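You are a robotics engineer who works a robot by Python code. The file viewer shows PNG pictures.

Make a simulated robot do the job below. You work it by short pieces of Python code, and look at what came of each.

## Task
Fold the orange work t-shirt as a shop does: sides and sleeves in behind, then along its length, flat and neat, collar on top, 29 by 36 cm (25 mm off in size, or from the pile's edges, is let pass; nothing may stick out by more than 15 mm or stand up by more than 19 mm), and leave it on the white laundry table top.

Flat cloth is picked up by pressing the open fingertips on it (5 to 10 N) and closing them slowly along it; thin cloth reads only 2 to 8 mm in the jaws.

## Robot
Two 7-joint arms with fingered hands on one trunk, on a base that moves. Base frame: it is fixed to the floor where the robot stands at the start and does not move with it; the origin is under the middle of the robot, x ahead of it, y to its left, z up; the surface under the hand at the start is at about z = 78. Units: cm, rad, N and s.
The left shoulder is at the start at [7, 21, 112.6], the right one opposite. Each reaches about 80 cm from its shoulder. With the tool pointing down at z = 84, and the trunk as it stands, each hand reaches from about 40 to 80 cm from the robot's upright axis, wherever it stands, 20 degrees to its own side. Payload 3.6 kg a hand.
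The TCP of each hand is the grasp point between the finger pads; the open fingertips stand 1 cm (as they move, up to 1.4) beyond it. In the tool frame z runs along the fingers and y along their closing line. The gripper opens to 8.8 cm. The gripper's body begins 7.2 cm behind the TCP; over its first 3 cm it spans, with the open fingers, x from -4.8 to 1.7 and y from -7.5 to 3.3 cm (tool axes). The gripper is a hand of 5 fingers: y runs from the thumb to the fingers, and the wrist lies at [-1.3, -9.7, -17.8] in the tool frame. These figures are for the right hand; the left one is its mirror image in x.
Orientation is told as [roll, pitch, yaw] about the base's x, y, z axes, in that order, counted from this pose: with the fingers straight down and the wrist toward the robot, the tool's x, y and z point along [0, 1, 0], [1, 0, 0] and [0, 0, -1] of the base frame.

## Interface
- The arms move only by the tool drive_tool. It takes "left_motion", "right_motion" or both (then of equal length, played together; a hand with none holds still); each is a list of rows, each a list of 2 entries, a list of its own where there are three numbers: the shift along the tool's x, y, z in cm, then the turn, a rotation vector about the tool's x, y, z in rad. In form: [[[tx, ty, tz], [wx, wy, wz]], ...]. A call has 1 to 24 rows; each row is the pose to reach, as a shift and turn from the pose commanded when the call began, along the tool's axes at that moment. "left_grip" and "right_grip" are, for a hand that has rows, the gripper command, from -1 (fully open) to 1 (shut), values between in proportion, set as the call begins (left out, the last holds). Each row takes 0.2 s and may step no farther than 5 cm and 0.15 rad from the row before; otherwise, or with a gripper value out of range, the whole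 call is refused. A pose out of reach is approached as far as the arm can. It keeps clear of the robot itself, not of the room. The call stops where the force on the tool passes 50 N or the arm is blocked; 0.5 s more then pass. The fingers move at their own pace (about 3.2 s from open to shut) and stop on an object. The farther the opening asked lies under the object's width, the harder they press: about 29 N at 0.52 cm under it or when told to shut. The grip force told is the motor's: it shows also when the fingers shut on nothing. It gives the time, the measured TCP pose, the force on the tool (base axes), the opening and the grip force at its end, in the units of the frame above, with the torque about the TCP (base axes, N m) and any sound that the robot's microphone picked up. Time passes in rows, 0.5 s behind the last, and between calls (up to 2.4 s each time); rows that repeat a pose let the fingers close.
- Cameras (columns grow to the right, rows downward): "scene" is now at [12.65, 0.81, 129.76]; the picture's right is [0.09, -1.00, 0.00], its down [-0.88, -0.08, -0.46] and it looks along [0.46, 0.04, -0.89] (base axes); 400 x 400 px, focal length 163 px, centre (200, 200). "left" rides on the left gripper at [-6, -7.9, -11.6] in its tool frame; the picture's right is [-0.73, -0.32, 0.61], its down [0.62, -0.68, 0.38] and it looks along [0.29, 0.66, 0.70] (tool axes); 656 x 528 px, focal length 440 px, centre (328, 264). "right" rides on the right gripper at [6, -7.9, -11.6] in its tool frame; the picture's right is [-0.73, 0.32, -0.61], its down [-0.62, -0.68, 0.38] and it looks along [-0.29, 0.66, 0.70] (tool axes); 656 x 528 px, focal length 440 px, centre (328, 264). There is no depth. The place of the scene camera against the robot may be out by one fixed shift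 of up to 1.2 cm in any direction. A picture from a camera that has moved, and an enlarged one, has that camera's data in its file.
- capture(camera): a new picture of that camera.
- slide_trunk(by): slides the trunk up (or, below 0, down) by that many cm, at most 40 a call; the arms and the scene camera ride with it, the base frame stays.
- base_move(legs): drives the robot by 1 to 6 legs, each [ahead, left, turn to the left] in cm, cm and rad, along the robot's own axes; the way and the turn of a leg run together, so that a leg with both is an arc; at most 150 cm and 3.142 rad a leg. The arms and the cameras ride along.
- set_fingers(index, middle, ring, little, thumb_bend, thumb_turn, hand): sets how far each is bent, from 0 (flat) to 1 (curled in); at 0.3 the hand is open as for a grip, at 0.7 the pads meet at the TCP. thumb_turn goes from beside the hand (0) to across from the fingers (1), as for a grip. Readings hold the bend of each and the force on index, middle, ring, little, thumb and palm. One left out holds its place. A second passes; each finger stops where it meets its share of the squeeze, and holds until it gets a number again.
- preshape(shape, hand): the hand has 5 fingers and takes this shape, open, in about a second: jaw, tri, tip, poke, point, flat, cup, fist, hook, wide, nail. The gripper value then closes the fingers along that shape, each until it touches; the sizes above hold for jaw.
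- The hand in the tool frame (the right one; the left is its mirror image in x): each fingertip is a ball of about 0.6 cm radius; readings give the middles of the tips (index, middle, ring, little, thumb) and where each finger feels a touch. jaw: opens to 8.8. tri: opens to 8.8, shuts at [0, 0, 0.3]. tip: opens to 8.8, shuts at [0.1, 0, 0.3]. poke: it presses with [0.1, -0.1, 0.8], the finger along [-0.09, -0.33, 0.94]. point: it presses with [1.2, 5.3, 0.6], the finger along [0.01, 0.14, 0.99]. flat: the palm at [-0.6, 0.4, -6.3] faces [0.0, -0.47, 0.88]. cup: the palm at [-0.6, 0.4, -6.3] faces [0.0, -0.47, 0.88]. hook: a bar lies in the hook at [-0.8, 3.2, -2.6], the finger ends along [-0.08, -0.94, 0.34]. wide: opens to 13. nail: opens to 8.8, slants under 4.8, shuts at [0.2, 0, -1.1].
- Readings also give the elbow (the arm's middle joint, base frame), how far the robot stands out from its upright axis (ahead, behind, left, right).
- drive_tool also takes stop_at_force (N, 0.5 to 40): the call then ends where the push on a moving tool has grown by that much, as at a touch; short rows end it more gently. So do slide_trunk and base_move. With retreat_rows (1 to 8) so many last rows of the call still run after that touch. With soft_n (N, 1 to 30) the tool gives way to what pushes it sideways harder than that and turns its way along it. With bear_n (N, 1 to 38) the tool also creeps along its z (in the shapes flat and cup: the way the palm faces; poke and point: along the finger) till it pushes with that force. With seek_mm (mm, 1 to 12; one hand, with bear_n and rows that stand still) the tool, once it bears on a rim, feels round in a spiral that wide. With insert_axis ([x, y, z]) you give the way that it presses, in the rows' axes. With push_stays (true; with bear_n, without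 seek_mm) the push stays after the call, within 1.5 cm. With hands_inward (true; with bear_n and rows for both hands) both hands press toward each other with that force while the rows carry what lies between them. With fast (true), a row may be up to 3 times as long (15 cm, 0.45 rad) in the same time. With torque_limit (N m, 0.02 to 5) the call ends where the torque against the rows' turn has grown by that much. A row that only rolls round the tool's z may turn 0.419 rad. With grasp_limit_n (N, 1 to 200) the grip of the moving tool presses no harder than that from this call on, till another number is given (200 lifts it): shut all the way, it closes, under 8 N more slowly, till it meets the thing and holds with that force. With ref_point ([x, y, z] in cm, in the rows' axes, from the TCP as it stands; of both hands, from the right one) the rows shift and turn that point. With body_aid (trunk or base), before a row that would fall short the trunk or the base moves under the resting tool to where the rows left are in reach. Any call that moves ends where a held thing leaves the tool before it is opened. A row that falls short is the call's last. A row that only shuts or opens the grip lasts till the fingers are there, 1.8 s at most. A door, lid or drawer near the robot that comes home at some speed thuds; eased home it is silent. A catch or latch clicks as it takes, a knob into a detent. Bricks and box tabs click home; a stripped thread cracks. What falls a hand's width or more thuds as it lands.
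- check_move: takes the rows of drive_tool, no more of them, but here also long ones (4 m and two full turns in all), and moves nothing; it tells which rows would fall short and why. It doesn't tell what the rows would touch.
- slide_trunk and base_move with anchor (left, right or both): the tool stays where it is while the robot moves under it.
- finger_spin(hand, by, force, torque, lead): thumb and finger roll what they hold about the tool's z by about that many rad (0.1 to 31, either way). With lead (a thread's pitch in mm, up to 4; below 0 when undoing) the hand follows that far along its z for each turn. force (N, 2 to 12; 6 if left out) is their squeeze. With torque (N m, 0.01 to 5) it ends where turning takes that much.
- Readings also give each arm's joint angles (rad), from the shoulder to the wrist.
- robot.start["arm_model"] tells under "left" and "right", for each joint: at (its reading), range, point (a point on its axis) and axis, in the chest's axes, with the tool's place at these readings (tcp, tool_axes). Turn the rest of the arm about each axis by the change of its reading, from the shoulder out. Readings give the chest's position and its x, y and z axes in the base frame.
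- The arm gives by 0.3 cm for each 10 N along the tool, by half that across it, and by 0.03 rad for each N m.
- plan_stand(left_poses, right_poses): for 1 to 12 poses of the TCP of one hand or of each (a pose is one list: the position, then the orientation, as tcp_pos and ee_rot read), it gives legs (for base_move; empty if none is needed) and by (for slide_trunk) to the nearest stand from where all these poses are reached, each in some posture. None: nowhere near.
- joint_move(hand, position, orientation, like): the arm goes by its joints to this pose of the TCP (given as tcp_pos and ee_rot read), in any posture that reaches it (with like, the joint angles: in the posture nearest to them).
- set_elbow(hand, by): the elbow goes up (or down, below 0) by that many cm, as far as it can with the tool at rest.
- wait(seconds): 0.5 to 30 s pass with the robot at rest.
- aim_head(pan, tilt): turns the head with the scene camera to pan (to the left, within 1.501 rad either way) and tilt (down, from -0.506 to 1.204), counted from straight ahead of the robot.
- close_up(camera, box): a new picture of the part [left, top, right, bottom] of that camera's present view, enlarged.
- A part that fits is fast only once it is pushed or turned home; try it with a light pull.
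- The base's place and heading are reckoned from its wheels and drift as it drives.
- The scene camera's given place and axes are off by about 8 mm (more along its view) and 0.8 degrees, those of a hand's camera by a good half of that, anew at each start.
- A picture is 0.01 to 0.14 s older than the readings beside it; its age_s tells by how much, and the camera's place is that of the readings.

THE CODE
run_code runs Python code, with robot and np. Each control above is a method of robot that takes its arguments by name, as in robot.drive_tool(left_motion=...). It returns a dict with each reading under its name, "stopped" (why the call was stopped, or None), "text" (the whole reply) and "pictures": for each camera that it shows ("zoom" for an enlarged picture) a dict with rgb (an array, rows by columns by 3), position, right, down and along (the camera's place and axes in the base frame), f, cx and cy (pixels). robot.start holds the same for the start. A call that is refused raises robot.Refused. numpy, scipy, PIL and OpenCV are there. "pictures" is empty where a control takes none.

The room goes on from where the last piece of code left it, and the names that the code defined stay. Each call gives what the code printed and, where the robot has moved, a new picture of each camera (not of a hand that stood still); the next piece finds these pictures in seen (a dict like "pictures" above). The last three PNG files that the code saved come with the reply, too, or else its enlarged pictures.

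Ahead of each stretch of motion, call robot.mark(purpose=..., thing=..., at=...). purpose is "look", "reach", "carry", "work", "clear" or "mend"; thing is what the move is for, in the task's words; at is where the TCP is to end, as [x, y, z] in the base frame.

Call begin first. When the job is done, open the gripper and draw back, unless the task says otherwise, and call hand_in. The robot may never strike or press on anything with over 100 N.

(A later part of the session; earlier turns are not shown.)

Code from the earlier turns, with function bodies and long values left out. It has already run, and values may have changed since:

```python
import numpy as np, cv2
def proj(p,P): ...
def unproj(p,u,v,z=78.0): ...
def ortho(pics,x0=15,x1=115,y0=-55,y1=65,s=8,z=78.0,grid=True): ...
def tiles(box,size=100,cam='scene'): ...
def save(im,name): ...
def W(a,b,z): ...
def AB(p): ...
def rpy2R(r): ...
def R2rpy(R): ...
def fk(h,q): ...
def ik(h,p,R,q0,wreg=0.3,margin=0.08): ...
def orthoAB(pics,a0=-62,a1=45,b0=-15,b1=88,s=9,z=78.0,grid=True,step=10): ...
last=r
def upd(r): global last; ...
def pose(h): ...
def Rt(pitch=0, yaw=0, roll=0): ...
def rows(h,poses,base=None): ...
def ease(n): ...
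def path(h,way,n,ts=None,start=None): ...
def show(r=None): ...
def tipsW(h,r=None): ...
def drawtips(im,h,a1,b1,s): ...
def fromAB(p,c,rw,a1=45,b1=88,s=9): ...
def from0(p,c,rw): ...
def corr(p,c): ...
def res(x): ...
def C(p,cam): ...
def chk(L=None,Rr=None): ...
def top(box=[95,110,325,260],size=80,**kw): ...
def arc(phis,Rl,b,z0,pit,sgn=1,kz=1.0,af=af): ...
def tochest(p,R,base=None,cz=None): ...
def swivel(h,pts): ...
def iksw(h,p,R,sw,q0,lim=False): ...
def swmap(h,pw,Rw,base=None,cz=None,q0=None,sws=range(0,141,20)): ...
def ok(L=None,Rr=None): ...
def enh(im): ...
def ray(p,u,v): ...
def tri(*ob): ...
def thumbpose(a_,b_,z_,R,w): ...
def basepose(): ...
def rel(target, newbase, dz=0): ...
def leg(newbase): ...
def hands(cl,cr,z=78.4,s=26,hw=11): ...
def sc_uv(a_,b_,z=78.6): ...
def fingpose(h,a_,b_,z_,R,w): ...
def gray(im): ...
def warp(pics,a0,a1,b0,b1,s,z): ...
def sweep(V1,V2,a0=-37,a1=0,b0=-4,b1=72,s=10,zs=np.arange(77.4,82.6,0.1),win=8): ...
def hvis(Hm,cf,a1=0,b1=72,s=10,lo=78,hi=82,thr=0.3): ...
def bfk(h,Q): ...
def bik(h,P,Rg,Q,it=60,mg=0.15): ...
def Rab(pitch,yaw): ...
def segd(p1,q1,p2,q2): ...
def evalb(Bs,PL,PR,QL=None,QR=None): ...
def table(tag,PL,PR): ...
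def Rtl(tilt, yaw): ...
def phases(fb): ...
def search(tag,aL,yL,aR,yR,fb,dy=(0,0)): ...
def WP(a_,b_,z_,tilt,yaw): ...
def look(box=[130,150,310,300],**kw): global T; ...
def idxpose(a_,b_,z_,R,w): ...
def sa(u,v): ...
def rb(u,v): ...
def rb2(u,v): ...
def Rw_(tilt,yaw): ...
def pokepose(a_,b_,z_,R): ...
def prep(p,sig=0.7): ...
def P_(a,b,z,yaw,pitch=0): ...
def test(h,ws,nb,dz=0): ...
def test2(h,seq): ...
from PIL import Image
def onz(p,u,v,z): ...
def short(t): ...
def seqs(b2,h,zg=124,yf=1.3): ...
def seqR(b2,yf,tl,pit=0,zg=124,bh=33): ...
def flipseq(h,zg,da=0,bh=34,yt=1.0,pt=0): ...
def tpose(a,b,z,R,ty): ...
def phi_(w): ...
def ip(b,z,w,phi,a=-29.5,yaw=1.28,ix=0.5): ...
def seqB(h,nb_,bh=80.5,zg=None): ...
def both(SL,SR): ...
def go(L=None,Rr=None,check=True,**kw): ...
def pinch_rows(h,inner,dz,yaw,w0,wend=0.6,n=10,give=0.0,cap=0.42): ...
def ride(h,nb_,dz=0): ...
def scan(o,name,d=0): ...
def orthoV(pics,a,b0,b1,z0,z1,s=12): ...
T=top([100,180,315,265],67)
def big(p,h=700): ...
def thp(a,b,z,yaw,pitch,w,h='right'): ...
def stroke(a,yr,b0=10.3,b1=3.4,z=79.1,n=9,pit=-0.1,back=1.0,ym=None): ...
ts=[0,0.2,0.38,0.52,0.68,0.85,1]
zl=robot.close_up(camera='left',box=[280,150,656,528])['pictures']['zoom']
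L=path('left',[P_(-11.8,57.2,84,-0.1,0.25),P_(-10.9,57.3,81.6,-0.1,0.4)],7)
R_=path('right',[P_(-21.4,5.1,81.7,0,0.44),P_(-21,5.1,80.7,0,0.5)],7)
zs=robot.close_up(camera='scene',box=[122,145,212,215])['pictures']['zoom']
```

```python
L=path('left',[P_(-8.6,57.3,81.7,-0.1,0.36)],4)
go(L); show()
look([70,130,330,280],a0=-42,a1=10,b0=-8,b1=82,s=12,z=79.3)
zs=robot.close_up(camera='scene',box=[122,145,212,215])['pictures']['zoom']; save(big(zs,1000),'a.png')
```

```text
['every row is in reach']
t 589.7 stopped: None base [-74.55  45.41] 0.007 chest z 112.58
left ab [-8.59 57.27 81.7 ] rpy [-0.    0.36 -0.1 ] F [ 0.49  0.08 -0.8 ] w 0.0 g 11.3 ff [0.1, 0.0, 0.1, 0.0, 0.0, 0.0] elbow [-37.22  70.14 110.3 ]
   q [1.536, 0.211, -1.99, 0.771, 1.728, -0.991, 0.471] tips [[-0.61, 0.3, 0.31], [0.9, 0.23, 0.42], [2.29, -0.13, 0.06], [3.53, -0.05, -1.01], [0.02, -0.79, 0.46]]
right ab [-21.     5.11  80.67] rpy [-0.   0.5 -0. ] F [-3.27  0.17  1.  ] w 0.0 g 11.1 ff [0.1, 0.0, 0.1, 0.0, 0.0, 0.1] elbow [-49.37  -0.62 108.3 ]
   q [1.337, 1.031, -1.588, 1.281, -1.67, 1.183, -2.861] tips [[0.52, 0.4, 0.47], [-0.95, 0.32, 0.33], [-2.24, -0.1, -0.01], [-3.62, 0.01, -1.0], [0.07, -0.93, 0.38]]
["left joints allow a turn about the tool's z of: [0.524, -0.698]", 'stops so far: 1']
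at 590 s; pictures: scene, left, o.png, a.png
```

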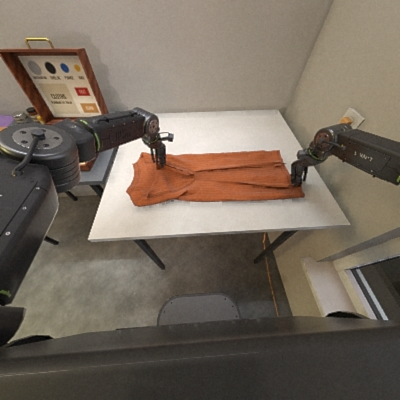

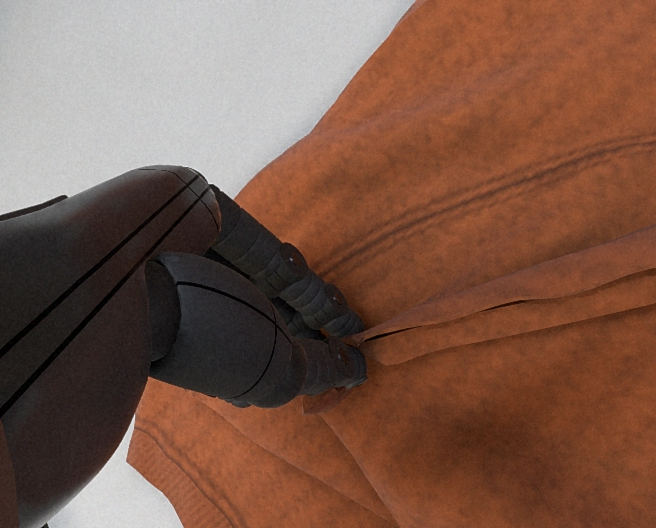

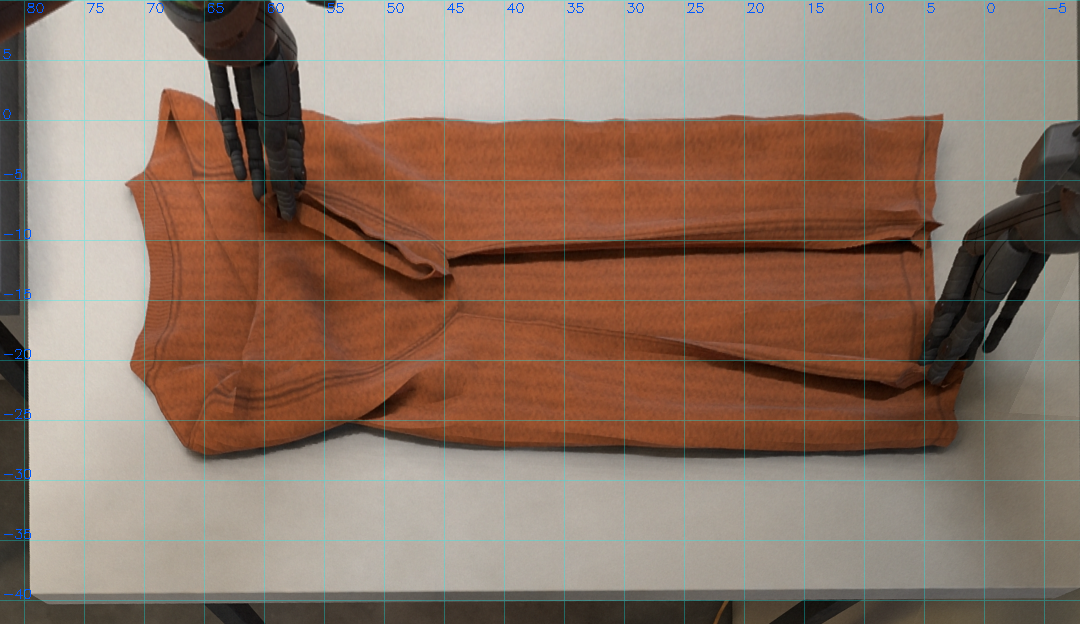

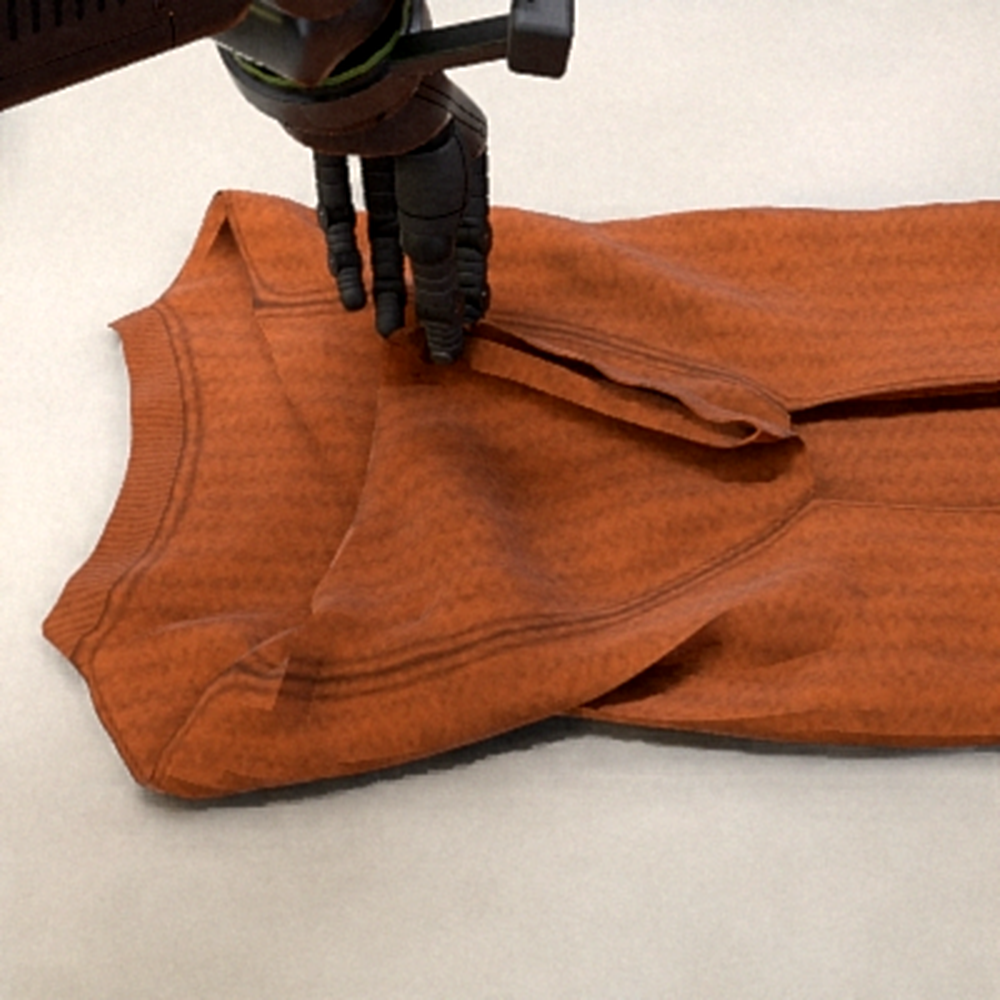

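```python
pl,pr=pose('left'),pose('right')
L=[pl]*5+path('left',[P_(-9,57.3,85,-0.1,0.25),P_(-13,54,87,-0.1,-0.1)],9)
R_=[pr]*5+path('right',[P_(-21.2,5.1,84,0,0.35),P_(-22,8,86,0,-0.08)],9)
robot.mark(purpose='clear',thing='near side and sleeve of the orange work t-shirt',at=L[-1][0].tolist())
go(L,R_,left_grip=1-4.5/4.4,right_grip=1-4.5/4.4); show()
look([70,130,330,280],a0=-42,a1=10,b0=-8,b1=82,s=12,z=79.3)
hands((-11,52),(-20,11),z=80,s=26,hw=11)
```

```text
['every row is in reach']
t 593.9 stopped: None base [-74.55  45.41] 0.008 chest z 112.56
left ab [-13.07  54.06  87.04] rpy [ 0.  -0.1 -0.1] F [ 0.2   0.64 -0.7 ] w 4.47 g 0.0 ff [0.0, 0.1, 0.0, 0.0, 0.1, 0.0] elbow [-39.63  77.95 116.9 ]
   q [1.78, 0.468, -2.142, 1.642, 0.874, -0.827, 1.496] tips [[-0.51, 2.77, 0.31], [0.97, 2.87, 0.41], [2.44, 2.89, -0.03], [3.65, 3.02, -1.03], [0.04, -2.98, 0.28]]
right ab [-21.94   8.02  86.05] rpy [ 0.   -0.07 -0.  ] F [-1.02  0.03  0.7 ] w 4.49 g 0.1 ff [0.0, 0.0, 0.0, 0.0, 0.0, 0.1] elbow [-58.8   -5.43 110.2 ]
   q [1.279, 1.382, -1.545, 1.909, -2.232, 0.773, -2.318] tips [[0.53, 2.84, 0.24], [-0.85, 2.85, 0.28], [-2.31, 2.87, 0.01], [-3.57, 3.07, -1.03], [0.08, -2.99, 0.35]]
["left joints allow a turn about the tool's z of: [0.524, -1.571]", "right joints allow a turn about the tool's z of: [0.873, -0.349]", 'stops so far: 1']
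at 594 s; pictures: scene, right, left, o.png, h.png
```

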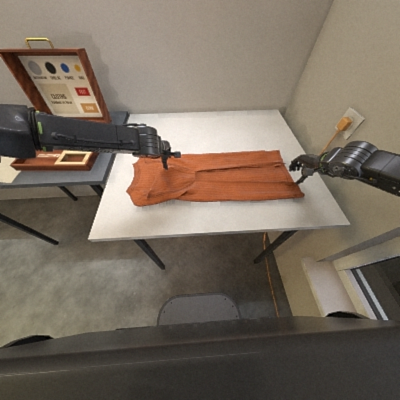

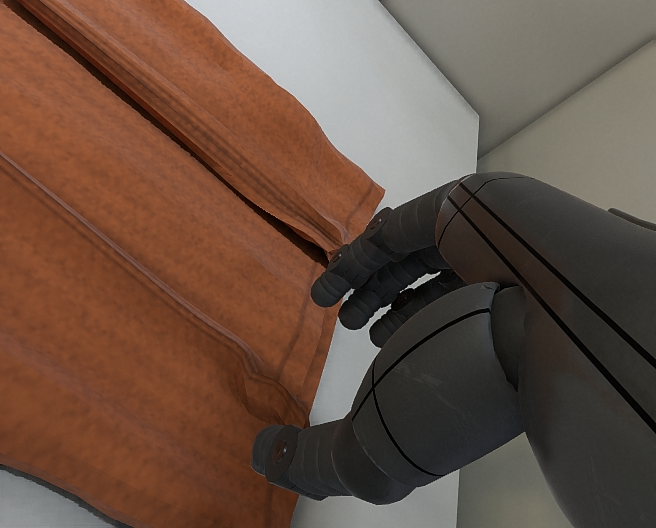

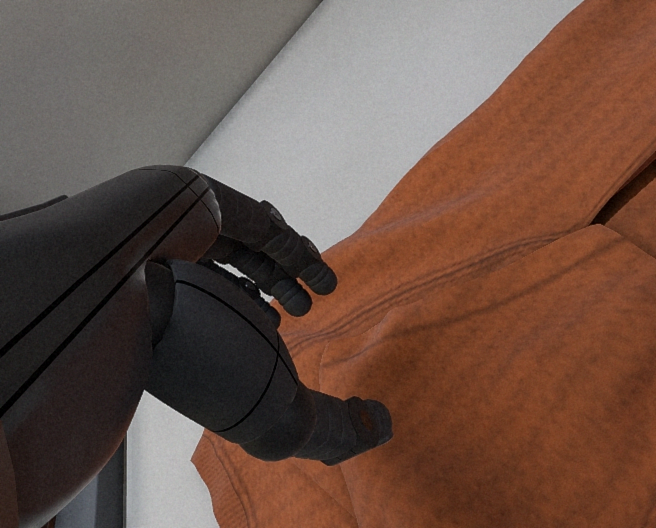

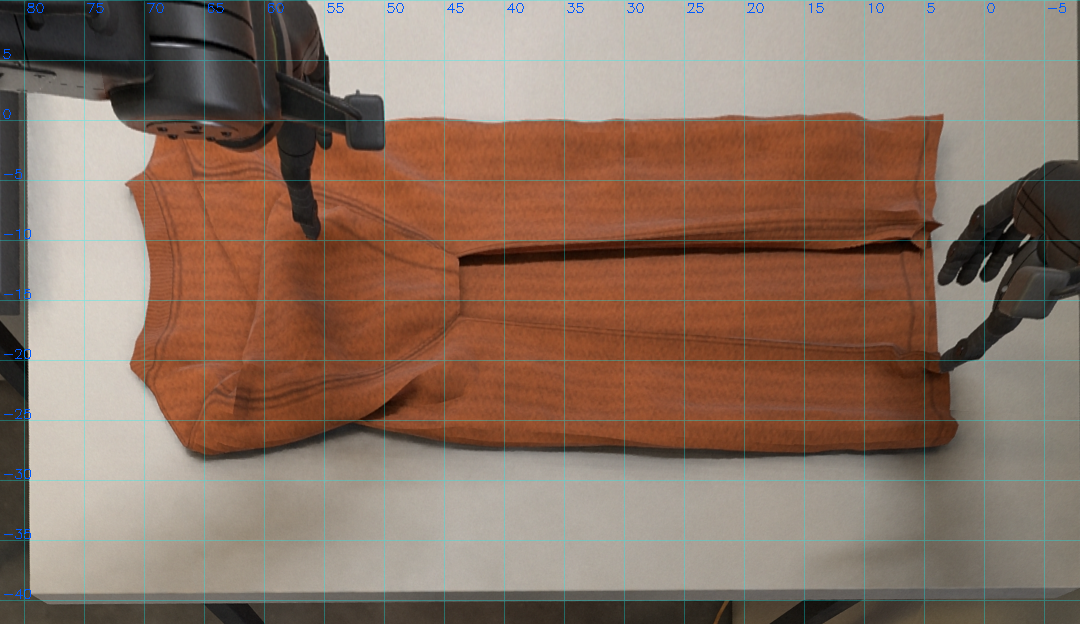

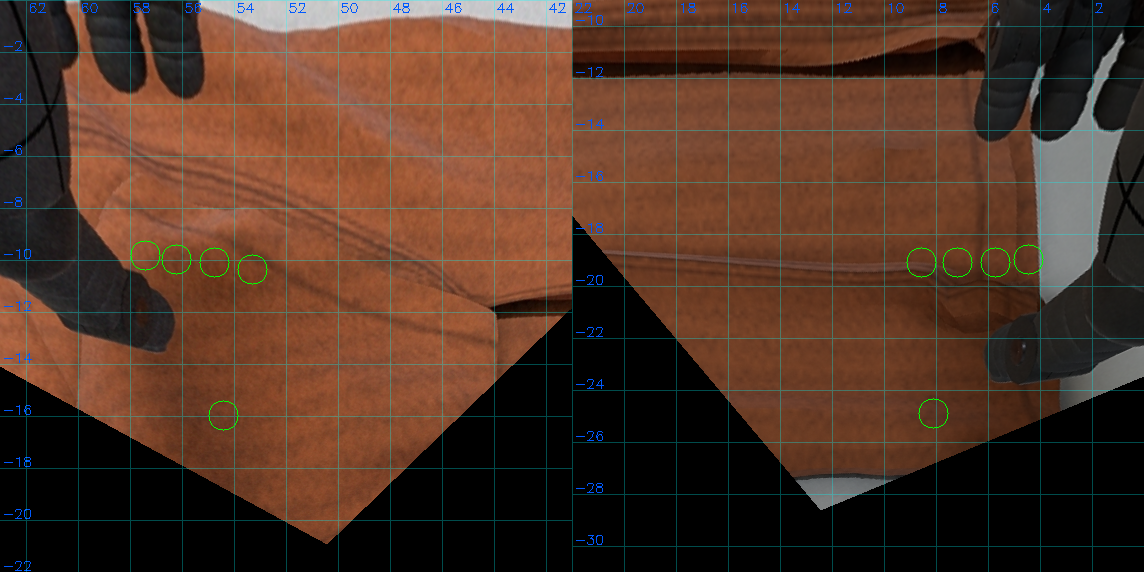

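```python
pl_=C(robot.capture(camera='left')['pictures']['left'],'left'); pr_=C(robot.capture(camera='right')['pictures']['right'],'right')
print('far collar tip',onz(pl_,191,461,78.4),onz(pl_,191,461,78.9))
print('hem front ply',onz(pr_,335,320,78.2),onz(pr_,310,418,78.2),'far corner',onz(pr_,385,191,78.8))
S0c=C(robot.start['pictures']['scene'],'scene')
save(orthoAB([S0c],a0=-42,a1=42,b0=-10,b1=82,s=10,z=78.4,step=5),'b.png')
Hm,cf=sweep(T,[pl_,pr_],a0=-32,a1=5,b0=-2,b1=76)
save(np.array(Image.fromarray(hvis(Hm,cf,a1=5,b1=76)).resize((1560,740))),'a.png')
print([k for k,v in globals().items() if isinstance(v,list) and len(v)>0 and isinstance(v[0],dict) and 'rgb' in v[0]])
```

```text
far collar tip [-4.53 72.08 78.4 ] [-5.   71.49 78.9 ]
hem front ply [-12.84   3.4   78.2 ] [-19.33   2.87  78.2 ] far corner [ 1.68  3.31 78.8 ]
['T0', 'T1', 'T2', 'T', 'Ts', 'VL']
at 594 s; pictures: b.png, a.png
```

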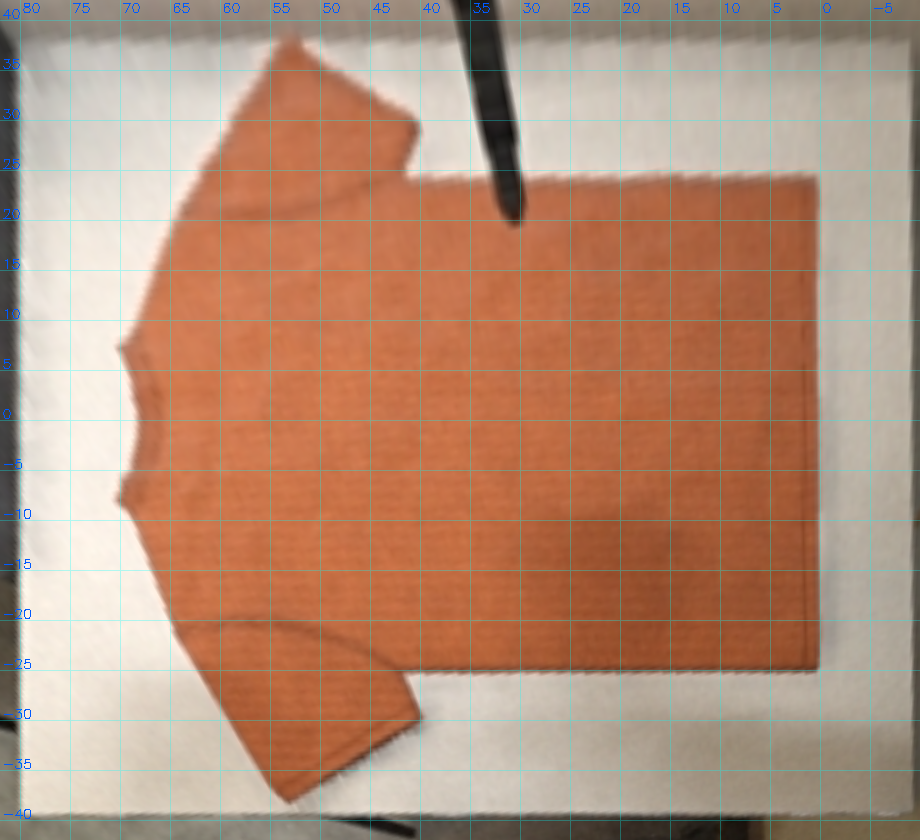

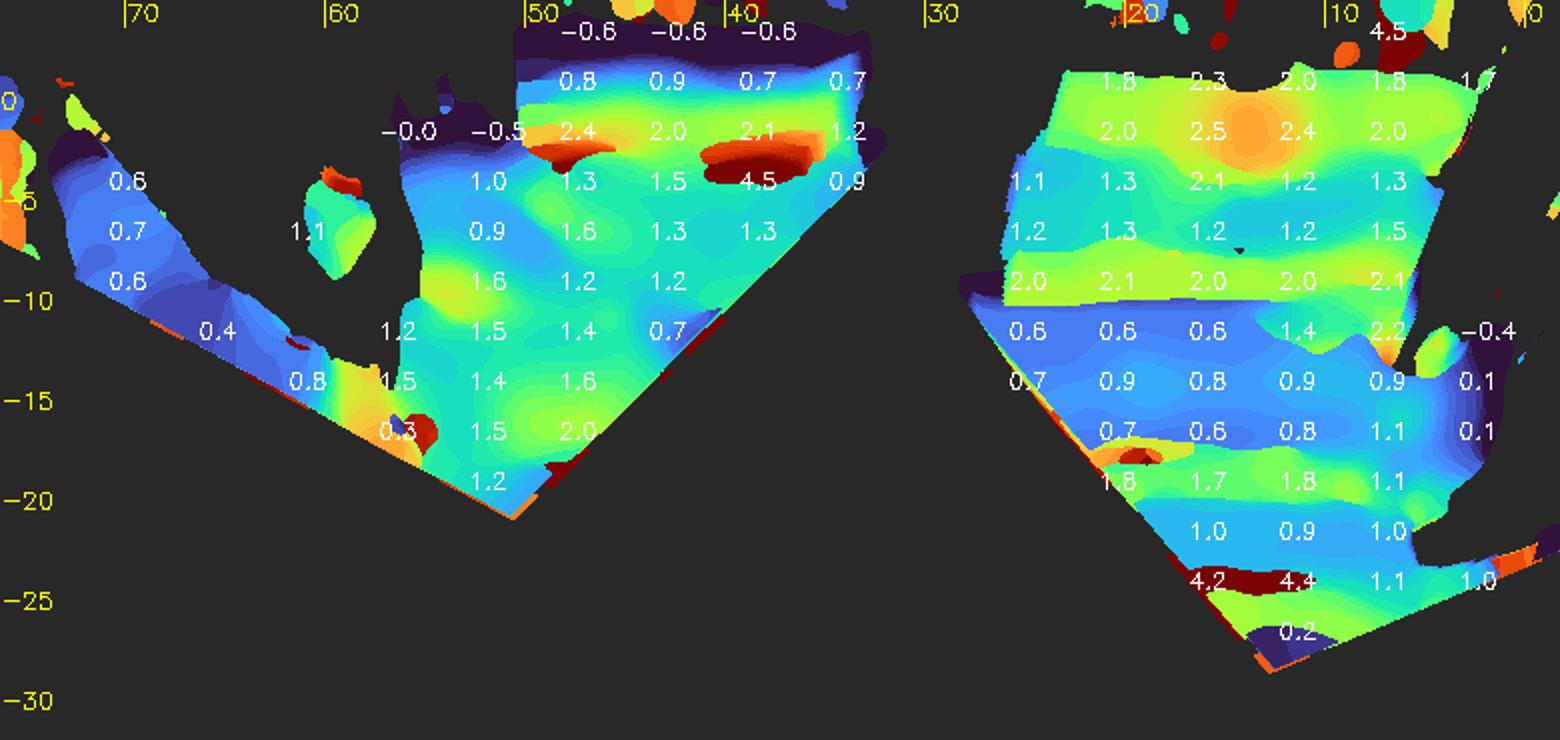

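```python
print(robot.start['left_joint angles'],robot.start['right_joint angles'])
print({k:last[k] for k in last if k.startswith('chest')})
def S1(h,yaw=0,y2=None):
    a_=-2.5 if h=='left' else -23
    y2=yaw if y2 is None else y2
    return [P_(a_,53.5,85,yaw),P_(a_,53.5,79.5,yaw),P_(a_,52,87,yaw),P_(a_,40,93,(yaw+y2)/2),P_(a_,31,89,y2),P_(a_,26.5,83,y2)]
import itertools
for nb in [(-62,62,-0.6),(-62,55,-0.6),(-66,62,-0.5),(-60,68,-0.8),(-66,55,-0.3),(-66,48,0.0),(-62,50,-0.4)]:
    nb=np.array(nb,float)
    for dz in (0,8):
        print(nb,dz,'L',short(test('left',S1('left',0),nb,dz))[:60],'| R',short(test('right',S1('right',0.1),nb,dz))[:70])
```

```text
[0.543, 1.92, -0.614, 2.337, 1.307, -0.815, 0.777] [2.414, 0.325, -2.037, 1.953, -1.539, 1.129, -1.564]
{'chest position': [-10.12, 27.76, 112.56], 'chest axes': [[0.9878, -0.1556, -0.0029], [0.1556, 0.9878, 0.001], [0.0027, -0.0014, 1.0]]}
[-62.   62.   -0.6] 0 L OK | R OK
[-62.   62.   -0.6] 8 L  row 6 (row 6: the arm is stretched; short by 0.4 cm and 0. | R OK
[-62.   55.   -0.6] 0 L OK | R OK
[-62.   55.   -0.6] 8 L OK | R OK
[-66.   62.   -0.5] 0 L  row 6 (row 6: the arm is stretched; short by 4.4 cm and 0. | R OK
[-66.   62.   -0.5] 8 L  row 6 (row 6: the arm is stretched; short by 6.8 cm and 0. | R OK
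[-60.   68.   -0.8] 0 L OK | R OK
[-60.   68.   -0.8] 8 L OK | R OK
[-66.   55.   -0.3] 0 L  row 6 (row 6: joint 2 at its end (1 is at the shoulder); sh | R OK
[-66.   55.   -0.3] 8 L  row 6 (row 6: joint 2 at its end (1 is at the shoulder); sh | R OK
[-66.  48.   0.] 0 L  row 6 (row 6: joint 2 at its end (1 is at the shoulder); sh | R OK
[-66.  48.   0.] 8 L  row 5, 6 (row 5: joint 2 at its end (1 is at the shoulder); | R OK
[-62.   50.   -0.4] 0 L OK | R OK
[-62.   50.   -0.4] 8 L OK | R OK
at 594 s; pictures: scene
```

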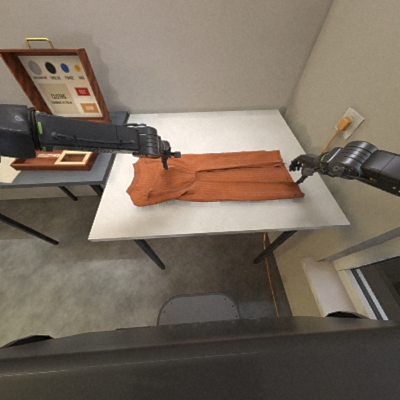

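```python
def S2(h,yaw,pit=0):
    a_=0 if h=='left' else -25
    return [P_(a_,27,87,yaw),P_(a_,35,86,yaw),P_(a_,35,81,yaw),P_(a_,32,89,yaw),P_(a_,24,93,yaw,pit/2),P_(a_,15,89,yaw,pit),P_(a_,10,82,yaw,pit)]
for nb in [(-59,44,-0.5),(-59,47,-0.6),(-60,50,-0.7),(-58.5,42,-0.4),(-59,50,-0.5),(-60,54,-0.7)]:
    nb=np.array(nb,float)
    for dz in (0,6):
        for yl,yr in ((0,0.1),(-0.2,0.2)):
            SL=[(P_(-5,54,90,yl),nb,dz)]+[(w,nb,dz) for w in S1('left',yl)+S2('left',yl-0.1,-0.25)]
            SR=[(P_(-28,35,90,yr),nb,dz)]+[(w,nb,dz) for w in S1('right',yr)+S2('right',yr)]
            t=both(SL,SR)
            print(nb,dz,yl,yr,[x[:150] for x in t])
```

```text
[-59.   44.   -0.5] 0 0 0.1 ['right hand would fall short: row 2, 3 (row 2: joint 2, 6 at its end (1 is at the shoulder); short by 0.9 cm and 0.0 rad; another posture of the arm re']
[-59.   44.   -0.5] 0 -0.2 0.2 ['every row is in reach']
[-59.   44.   -0.5] 6 0 0.1 ["right hand would fall short: row 2, 3 (row 2: the arm would meet the robot's body; short by 0.8 cm and 0.0 rad; another posture of the arm reaches the"]
[-59.   44.   -0.5] 6 -0.2 0.2 ['every row is in reach']
[-59.   47.   -0.6] 0 0 0.1 ['every row is in reach']
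[-59.   47.   -0.6] 0 -0.2 0.2 ['every row is in reach']
[-59.   47.   -0.6] 6 0 0.1 ["right hand would fall short: row 3 (row 3: the arm would meet the robot's body; short by 2.4 cm and 0.0 rad; another posture of the arm reaches the la"]
[-59.   47.   -0.6] 6 -0.2 0.2 ['every row is in reach']
[-60.   50.   -0.7] 0 0 0.1 ['every row is in reach']
[-60.   50.   -0.7] 0 -0.2 0.2 ['every row is in reach']
[-60.   50.   -0.7] 6 0 0.1 ["right hand would fall short: row 3 (row 3: the arm would meet the robot's body; short by 1.8 cm and 0.0 rad; another posture of the arm reaches the la"]
[-60.   50.   -0.7] 6 -0.2 0.2 ['every row is in reach']
[-58.5  42.   -0.4] 0 0 0.1 ['right hand would fall short: row 1, 2, 3 (row 1: joint 4, 6 at its end (1 is at the shoulder); short by 17.0 cm and 0.175 rad; another posture of the ']
[-58.5  42.   -0.4] 0 -0.2 0.2 ['right hand would fall short: row 1 (row 1: joint 4 at its end (1 is at the shoulder); short by 15.8 cm and 0.209 rad; another posture of the arm reach']
[-58.5  42.   -0.4] 6 0 0.1 ["right hand would fall short: row 2, 3 (row 2: the arm would meet the robot's body; short by 0.8 cm and 0.0 rad; another posture of the arm reaches the"]
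[-58.5  42.   -0.4] 6 -0.2 0.2 ['every row is in reach']
[-59.   50.   -0.5] 0 0 0.1 ['left hand would fall short: row 14 (row 14: joint 2 at its end (1 is at the shoulder); short by 2.2 cm and 0.0 rad; the last pose is in reach with the']
[-59.   50.   -0.5] 0 -0.2 0.2 ['every row is in reach']
[-59.   50.   -0.5] 6 0 0.1 ['left hand would fall short: row 14 (row 14: joint 2 at its end (1 is at the shoulder); short by 4.5 cm and 0.0 rad; the last pose is in reach with the']
[-59.   50.   -0.5] 6 -0.2 0.2 ['left hand would fall short: row 14 (row 14: the arm is stretched; short by 2.2 cm and 0.0 rad; the last pose is in reach with the trunk moved by -5.0 ']
[-60.   54.   -0.7] 0 0 0.1 ['left hand would fall short: row 14 (row 14: the arm is stretched; short by 1.7 cm and 0.0 rad; the last pose is in reach with the trunk moved by -5.0 ']
[-60.   54.   -0.7] 0 -0.2 0.2 ['every row is in reach']
[-60.   54.   -0.7] 6 0 0.1 ['left hand would fall short: row 14 (row 14: the arm is stretched; short by 4.1 cm and 0.0 rad; the last pose is in reach with the trunk moved by -15.0']
[-60.   54.   -0.7] 6 -0.2 0.2 ['left hand would fall short: row 14 (row 14: the arm is stretched; short by 1.6 cm and 0.0 rad; the last pose is in reach with the trunk moved by -5.0 ']
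at 594 s; pictures: scene
```

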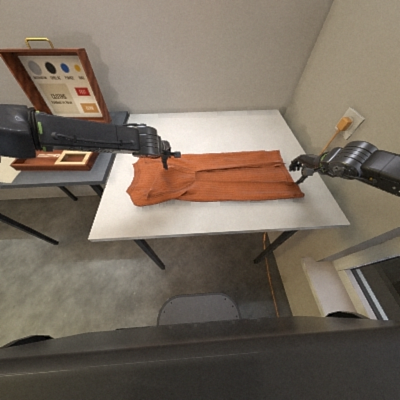

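```python
nb=np.array([-61,49,-0.65])
SL=[(P_(-4,54,90,-0.15),nb,0)]+[(w,nb,0) for w in S1('left',-0.15)+S2('left',-0.25,-0.25)]
SR=[(P_(-25,50,90,0.15),nb,0)]+[(w,nb,0) for w in S1('right',0.15)+S2('right',0.15)]
print(both(SL,SR))
tl=rel(P_(-4,54,90,-0.15),nb); tr=rel(P_(-25,50,90,0.15),nb); print(AB(tl[0]),AB(tr[0]))
L=path('left',[P_(-20,68,92,0.2),tl],22)
R_=path('right',[P_(-28,27,92,0.3),P_(-36,48,92,0.6),tr],22)
if ok(L,R_):
    robot.mark(purpose='reach',thing='both side folds of the orange work t-shirt',at=W(-25,50,90).tolist())
    go(L,R_,check=False,left_grip=1-4.6/4.4,right_grip=1-4.6/4.4); show()
    print(AB(ride('left',nb)[0]),AB(ride('right',nb)[0]))
    look([70,130,330,280],a0=-42,a1=10,b0=-8,b1=82,s=12,z=79.3)
```

```text
['every row is in reach']
[-32.51  84.22  90.  ] [-46.68  68.22  90.  ]
['every row is in reach']
t 599.6 stopped: None base [-74.55  45.41] 0.008 chest z 112.56
left ab [-32.37  84.3   89.9 ] rpy [-0.   0.   0.5] F [ 0.16  0.23 -0.1 ] w 4.47 g 0.1 ff [0.0, 0.0, 0.0, 0.0, 0.1, 0.1] elbow [-65.68  96.83 111.8 ]
   q [2.025, 1.592, -2.196, 2.285, 0.82, -1.248, 1.339] tips [[-0.51, 2.77, 0.31], [0.97, 2.87, 0.41], [2.44, 2.89, -0.03], [3.65, 3.02, -1.03], [0.04, -2.98, 0.28]]
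right ab [-46.93  68.15  89.94] rpy [0.   0.   0.81] F [-0.74  0.18  0.1 ] w 4.56 g 0.0 ff [0.0, 0.0, 0.1, 0.1, 0.0, 0.1] elbow [-38.56  34.94 112.3 ]
   q [1.578, -0.258, -1.728, 1.922, -2.274, 1.335, -1.63] tips [[0.53, 2.84, 0.24], [-0.85, 2.85, 0.28], [-2.31, 2.87, 0.01], [-3.59, 3.14, -1.02], [0.08, -2.99, 0.35]]
["left joints allow a turn about the tool's z of: [2.269, -0.175]", "right joints allow a turn about the tool's z of: [0.349, -0.873]", 'stops so far: 1']
[-3.84 53.97 89.9 ] [-25.24  50.1   89.94]
at 600 s; pictures: scene, right, left, o.png
```

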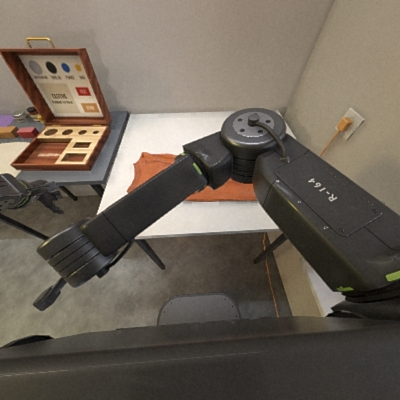

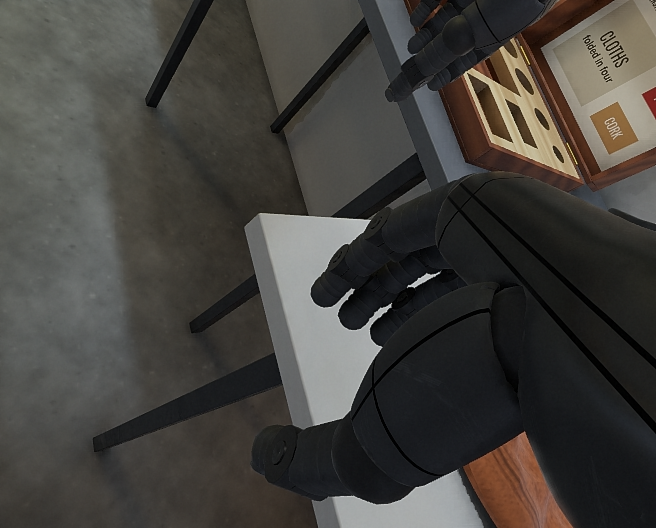

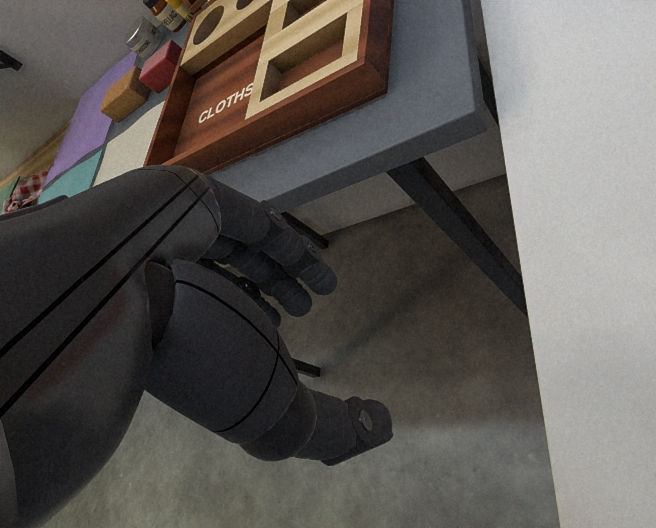

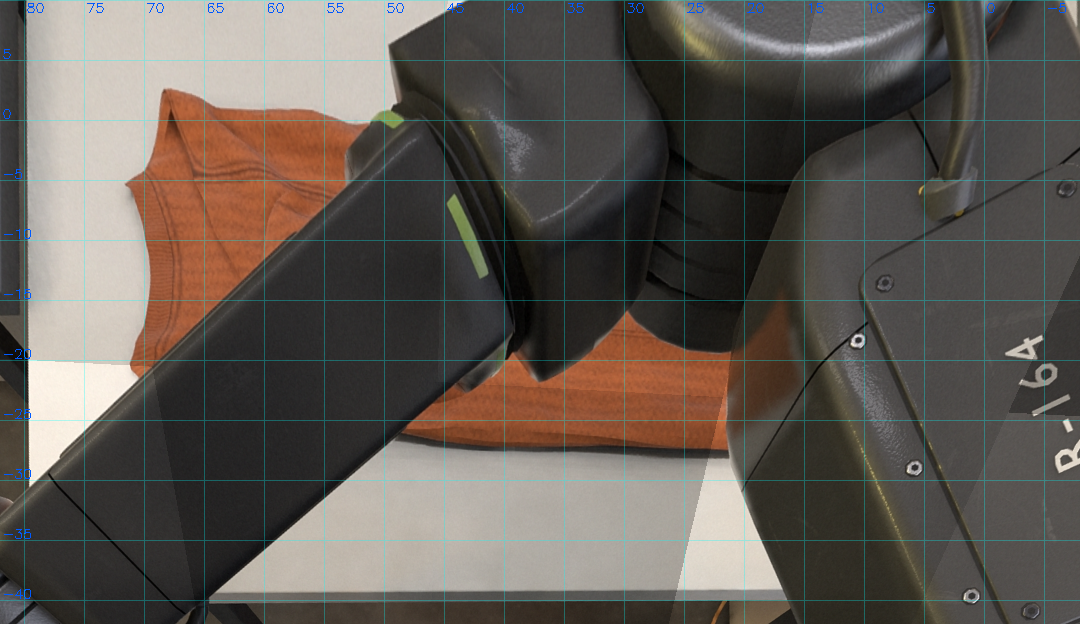

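```python
upd(robot.base_move(legs=[leg(nb)])); show()
L=path('left',[P_(-1.8,53.3,84,-0.12,0.05)],5)
R_=path('right',[P_(-24,53.3,84,0.15,-0.05)],5)
go(L,R_); show()
hands((-4,53),(-23,53),z=79.2,s=30,hw=9.5)
```

```text
t 601.9 stopped: None base [-60.79  48.4 ] -0.647 chest z 112.56
left ab [-3.79 53.82 89.95] rpy [-0.    0.   -0.16] F [ 0.35  0.36 -0.4 ] w 4.47 g 0.0 ff [0.0, 0.0, 0.1, 0.0, 0.1, 0.0] elbow [-22.3   84.08 111.8 ]
   q [2.025, 1.593, -2.196, 2.286, 0.82, -1.248, 1.34] tips [[-0.51, 2.77, 0.31], [0.97, 2.87, 0.41], [2.44, 2.89, -0.03], [3.65, 3.02, -1.03], [0.04, -2.98, 0.28]]
right ab [-25.18  49.99  90.  ] rpy [ 0.   -0.    0.15] F [-0.21  0.67  0.2 ] w 4.56 g 0.0 ff [0.1, 0.0, 0.0, 0.0, 0.1, 0.0] elbow [-38.76  18.49 112.41]
   q [1.58, -0.26, -1.726, 1.922, -2.274, 1.337, -1.628] tips [[0.53, 2.84, 0.24], [-0.85, 2.85, 0.28], [-2.31, 2.87, 0.01], [-3.59, 3.14, -1.02], [0.08, -2.99, 0.35]]
['stops so far: 1']
['every row is in reach']
t 603.3 stopped: None base [-60.78  48.42] -0.647 chest z 112.5
left ab [-1.73 53.24 83.9 ] rpy [ 0.01  0.05 -0.12] F [ 0.48  0.18 -0.5 ] w 4.47 g 0.0 ff [0.0, 0.1, 0.0, 0.1, 0.1, 0.0] elbow [-19.64  81.48 112.1 ]
   q [1.77, 1.463, -2.138, 2.128, 0.756, -1.112, 1.464] tips [[-0.51, 2.77, 0.31], [0.97, 2.87, 0.41], [2.44, 2.89, -0.03], [3.65, 3.02, -1.03], [0.04, -2.98, 0.28]]
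right ab [-23.94  53.25  83.93] rpy [ 0.   -0.04  0.15] F [-0.28  1.07  0.1 ] w 4.56 g 0.1 ff [0.1, 0.1, 0.0, 0.0, 0.0, 0.0] elbow [-39.46  21.51 103.2 ]
   q [1.257, -0.33, -1.777, 1.777, -2.567, 1.395, -1.726] tips [[0.53, 2.84, 0.24], [-0.85, 2.85, 0.28], [-2.31, 2.87, 0.01], [-3.59, 3.14, -1.02], [0.08, -2.99, 0.35]]
["left joints allow a turn about the tool's z of: [2.443, -0.873]", "right joints allow a turn about the tool's z of: [0.0, -1.047]", 'stops so far: 1']
at 603 s; pictures: scene, right, left, h.png
```

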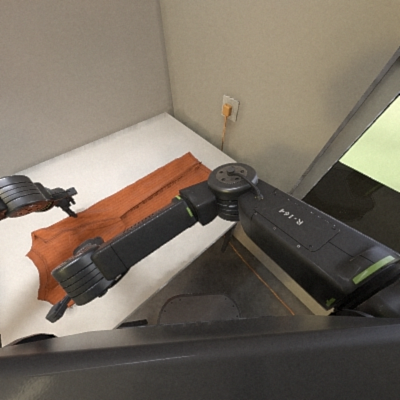

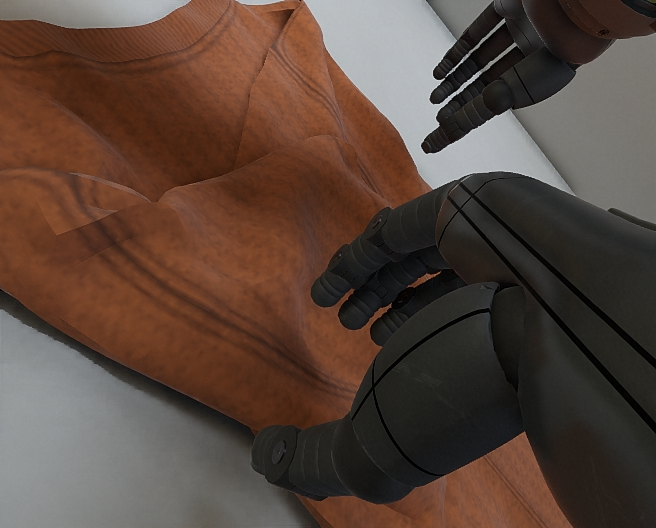

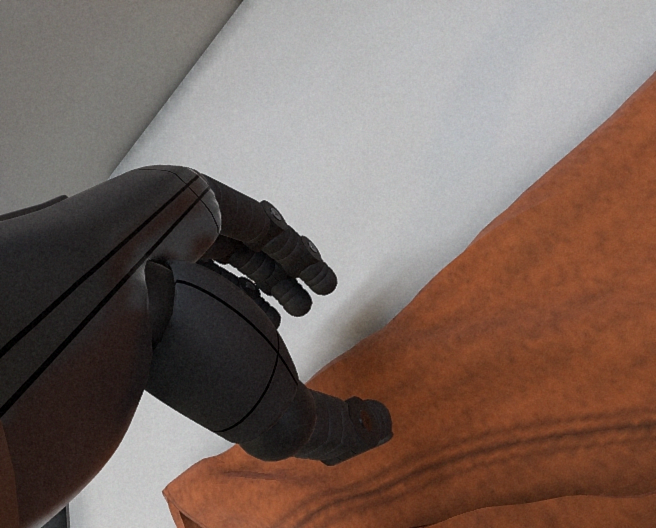

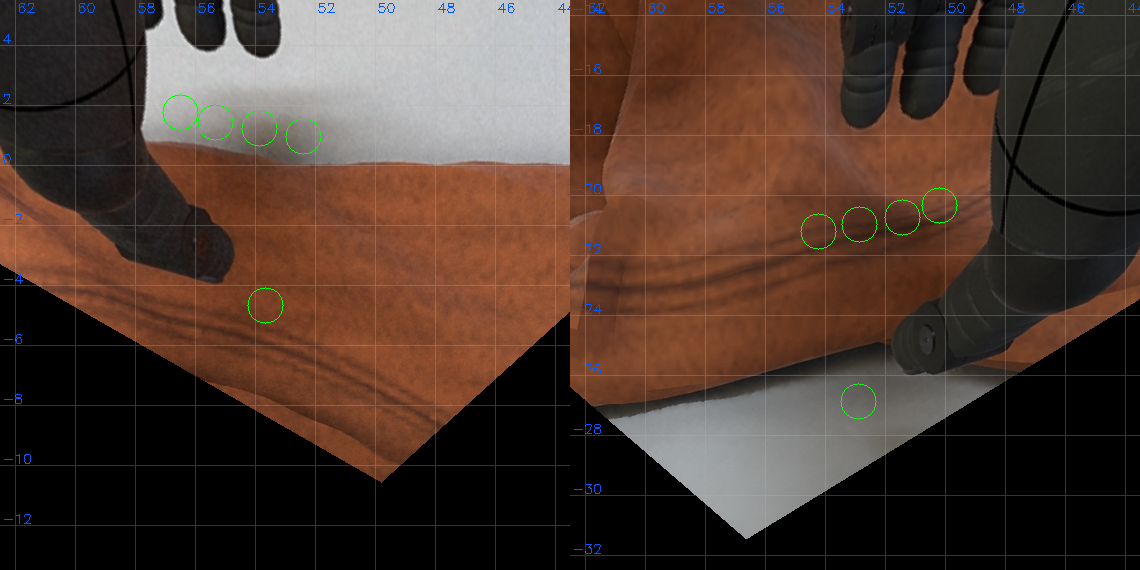

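```python
yl,yr=-0.12,0.25
L=path('left',[P_(-1.3,53.2,79.5,yl,0.07)],6)
R_=path('right',[P_(-24.0,53.4,79.5,yr,-0.07)],6)
robot.mark(purpose='reach',thing='both side folds of the orange work t-shirt',at=R_[-1][0].tolist())
go(L,R_)
pl,pr=pose('left'),pose('right')
go([pl]*3,[pr]*3,bear_n=5); show()
print([np.round(AB(t),2).tolist() for t in tipsW('left')]);print([np.round(AB(t),2).tolist() for t in tipsW('right')])
L=pinch_rows('left','thumb',0.38,yl,last['left_gripper_width'],wend=0.4,n=11,give=0.5,cap=0.22)
R_=pinch_rows('right','fingers',0.38,yr,last['right_gripper_width'],wend=0.4,n=11,give=0.8,cap=0.22)
print(ok(L,R_)); print(AB(L[-1][0]),AB(R_[-1][0]))
hands((-4,53),(-23,53),z=79.0,s=30,hw=9.5)
```

```text
['every row is in reach']
['every row is in reach']
t 606.0 stopped: None base [-60.78  48.42] -0.647 chest z 112.62
left ab [-1.31 53.19 79.21] rpy [-0.01  0.07 -0.12] F [0.76 0.33 3.9 ] w 4.49 g 0.1 ff [0.1, 3.5, 0.1, 0.0, 0.0, 0.0] elbow [-18.34  79.77 111.7 ]
   q [1.667, 1.388, -2.192, 2.026, 0.674, -0.983, 1.569] tips [[-0.51, 2.77, 0.31], [0.91, 2.9, 0.23], [2.44, 2.89, -0.03], [3.65, 3.02, -1.03], [0.04, -2.98, 0.28]]
right ab [-23.99  53.43  79.37] rpy [ 0.   -0.07  0.24] F [0.3  0.66 1.  ] w 4.58 g 0.0 ff [0.0, 0.1, 0.0, 0.1, 0.1, 0.0] elbow [-42.26  21.25  97.2 ]
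   q [1.03, -0.264, -1.789, 1.728, -2.768, 1.314, -1.909] tips [[0.53, 2.84, 0.24], [-0.85, 2.85, 0.28], [-2.31, 2.87, 0.01], [-3.59, 3.14, -1.02], [0.08, -2.99, 0.35]]
["left joints allow a turn about the tool's z of: [0.698, -1.571]", "right joints allow a turn about the tool's z of: [0.175, -0.873]", 'stops so far: 1']
[[1.35, 52.35, 78.72], [1.66, 53.74, 78.78], [1.85, 55.26, 79.03], [2.19, 56.44, 80.01], [-4.27, 53.58, 79.13]]
[[-21.35, 54.63, 79.34], [-21.0, 53.3, 79.3], [-20.65, 51.88, 79.57], [-20.16, 50.68, 80.62], [-26.87, 52.81, 78.8]]
['every row is in reach']
True
[-2.85 53.41 79.17] [-22.86  53.75  79.46]
at 606 s; pictures: scene, right, left, h.png
```

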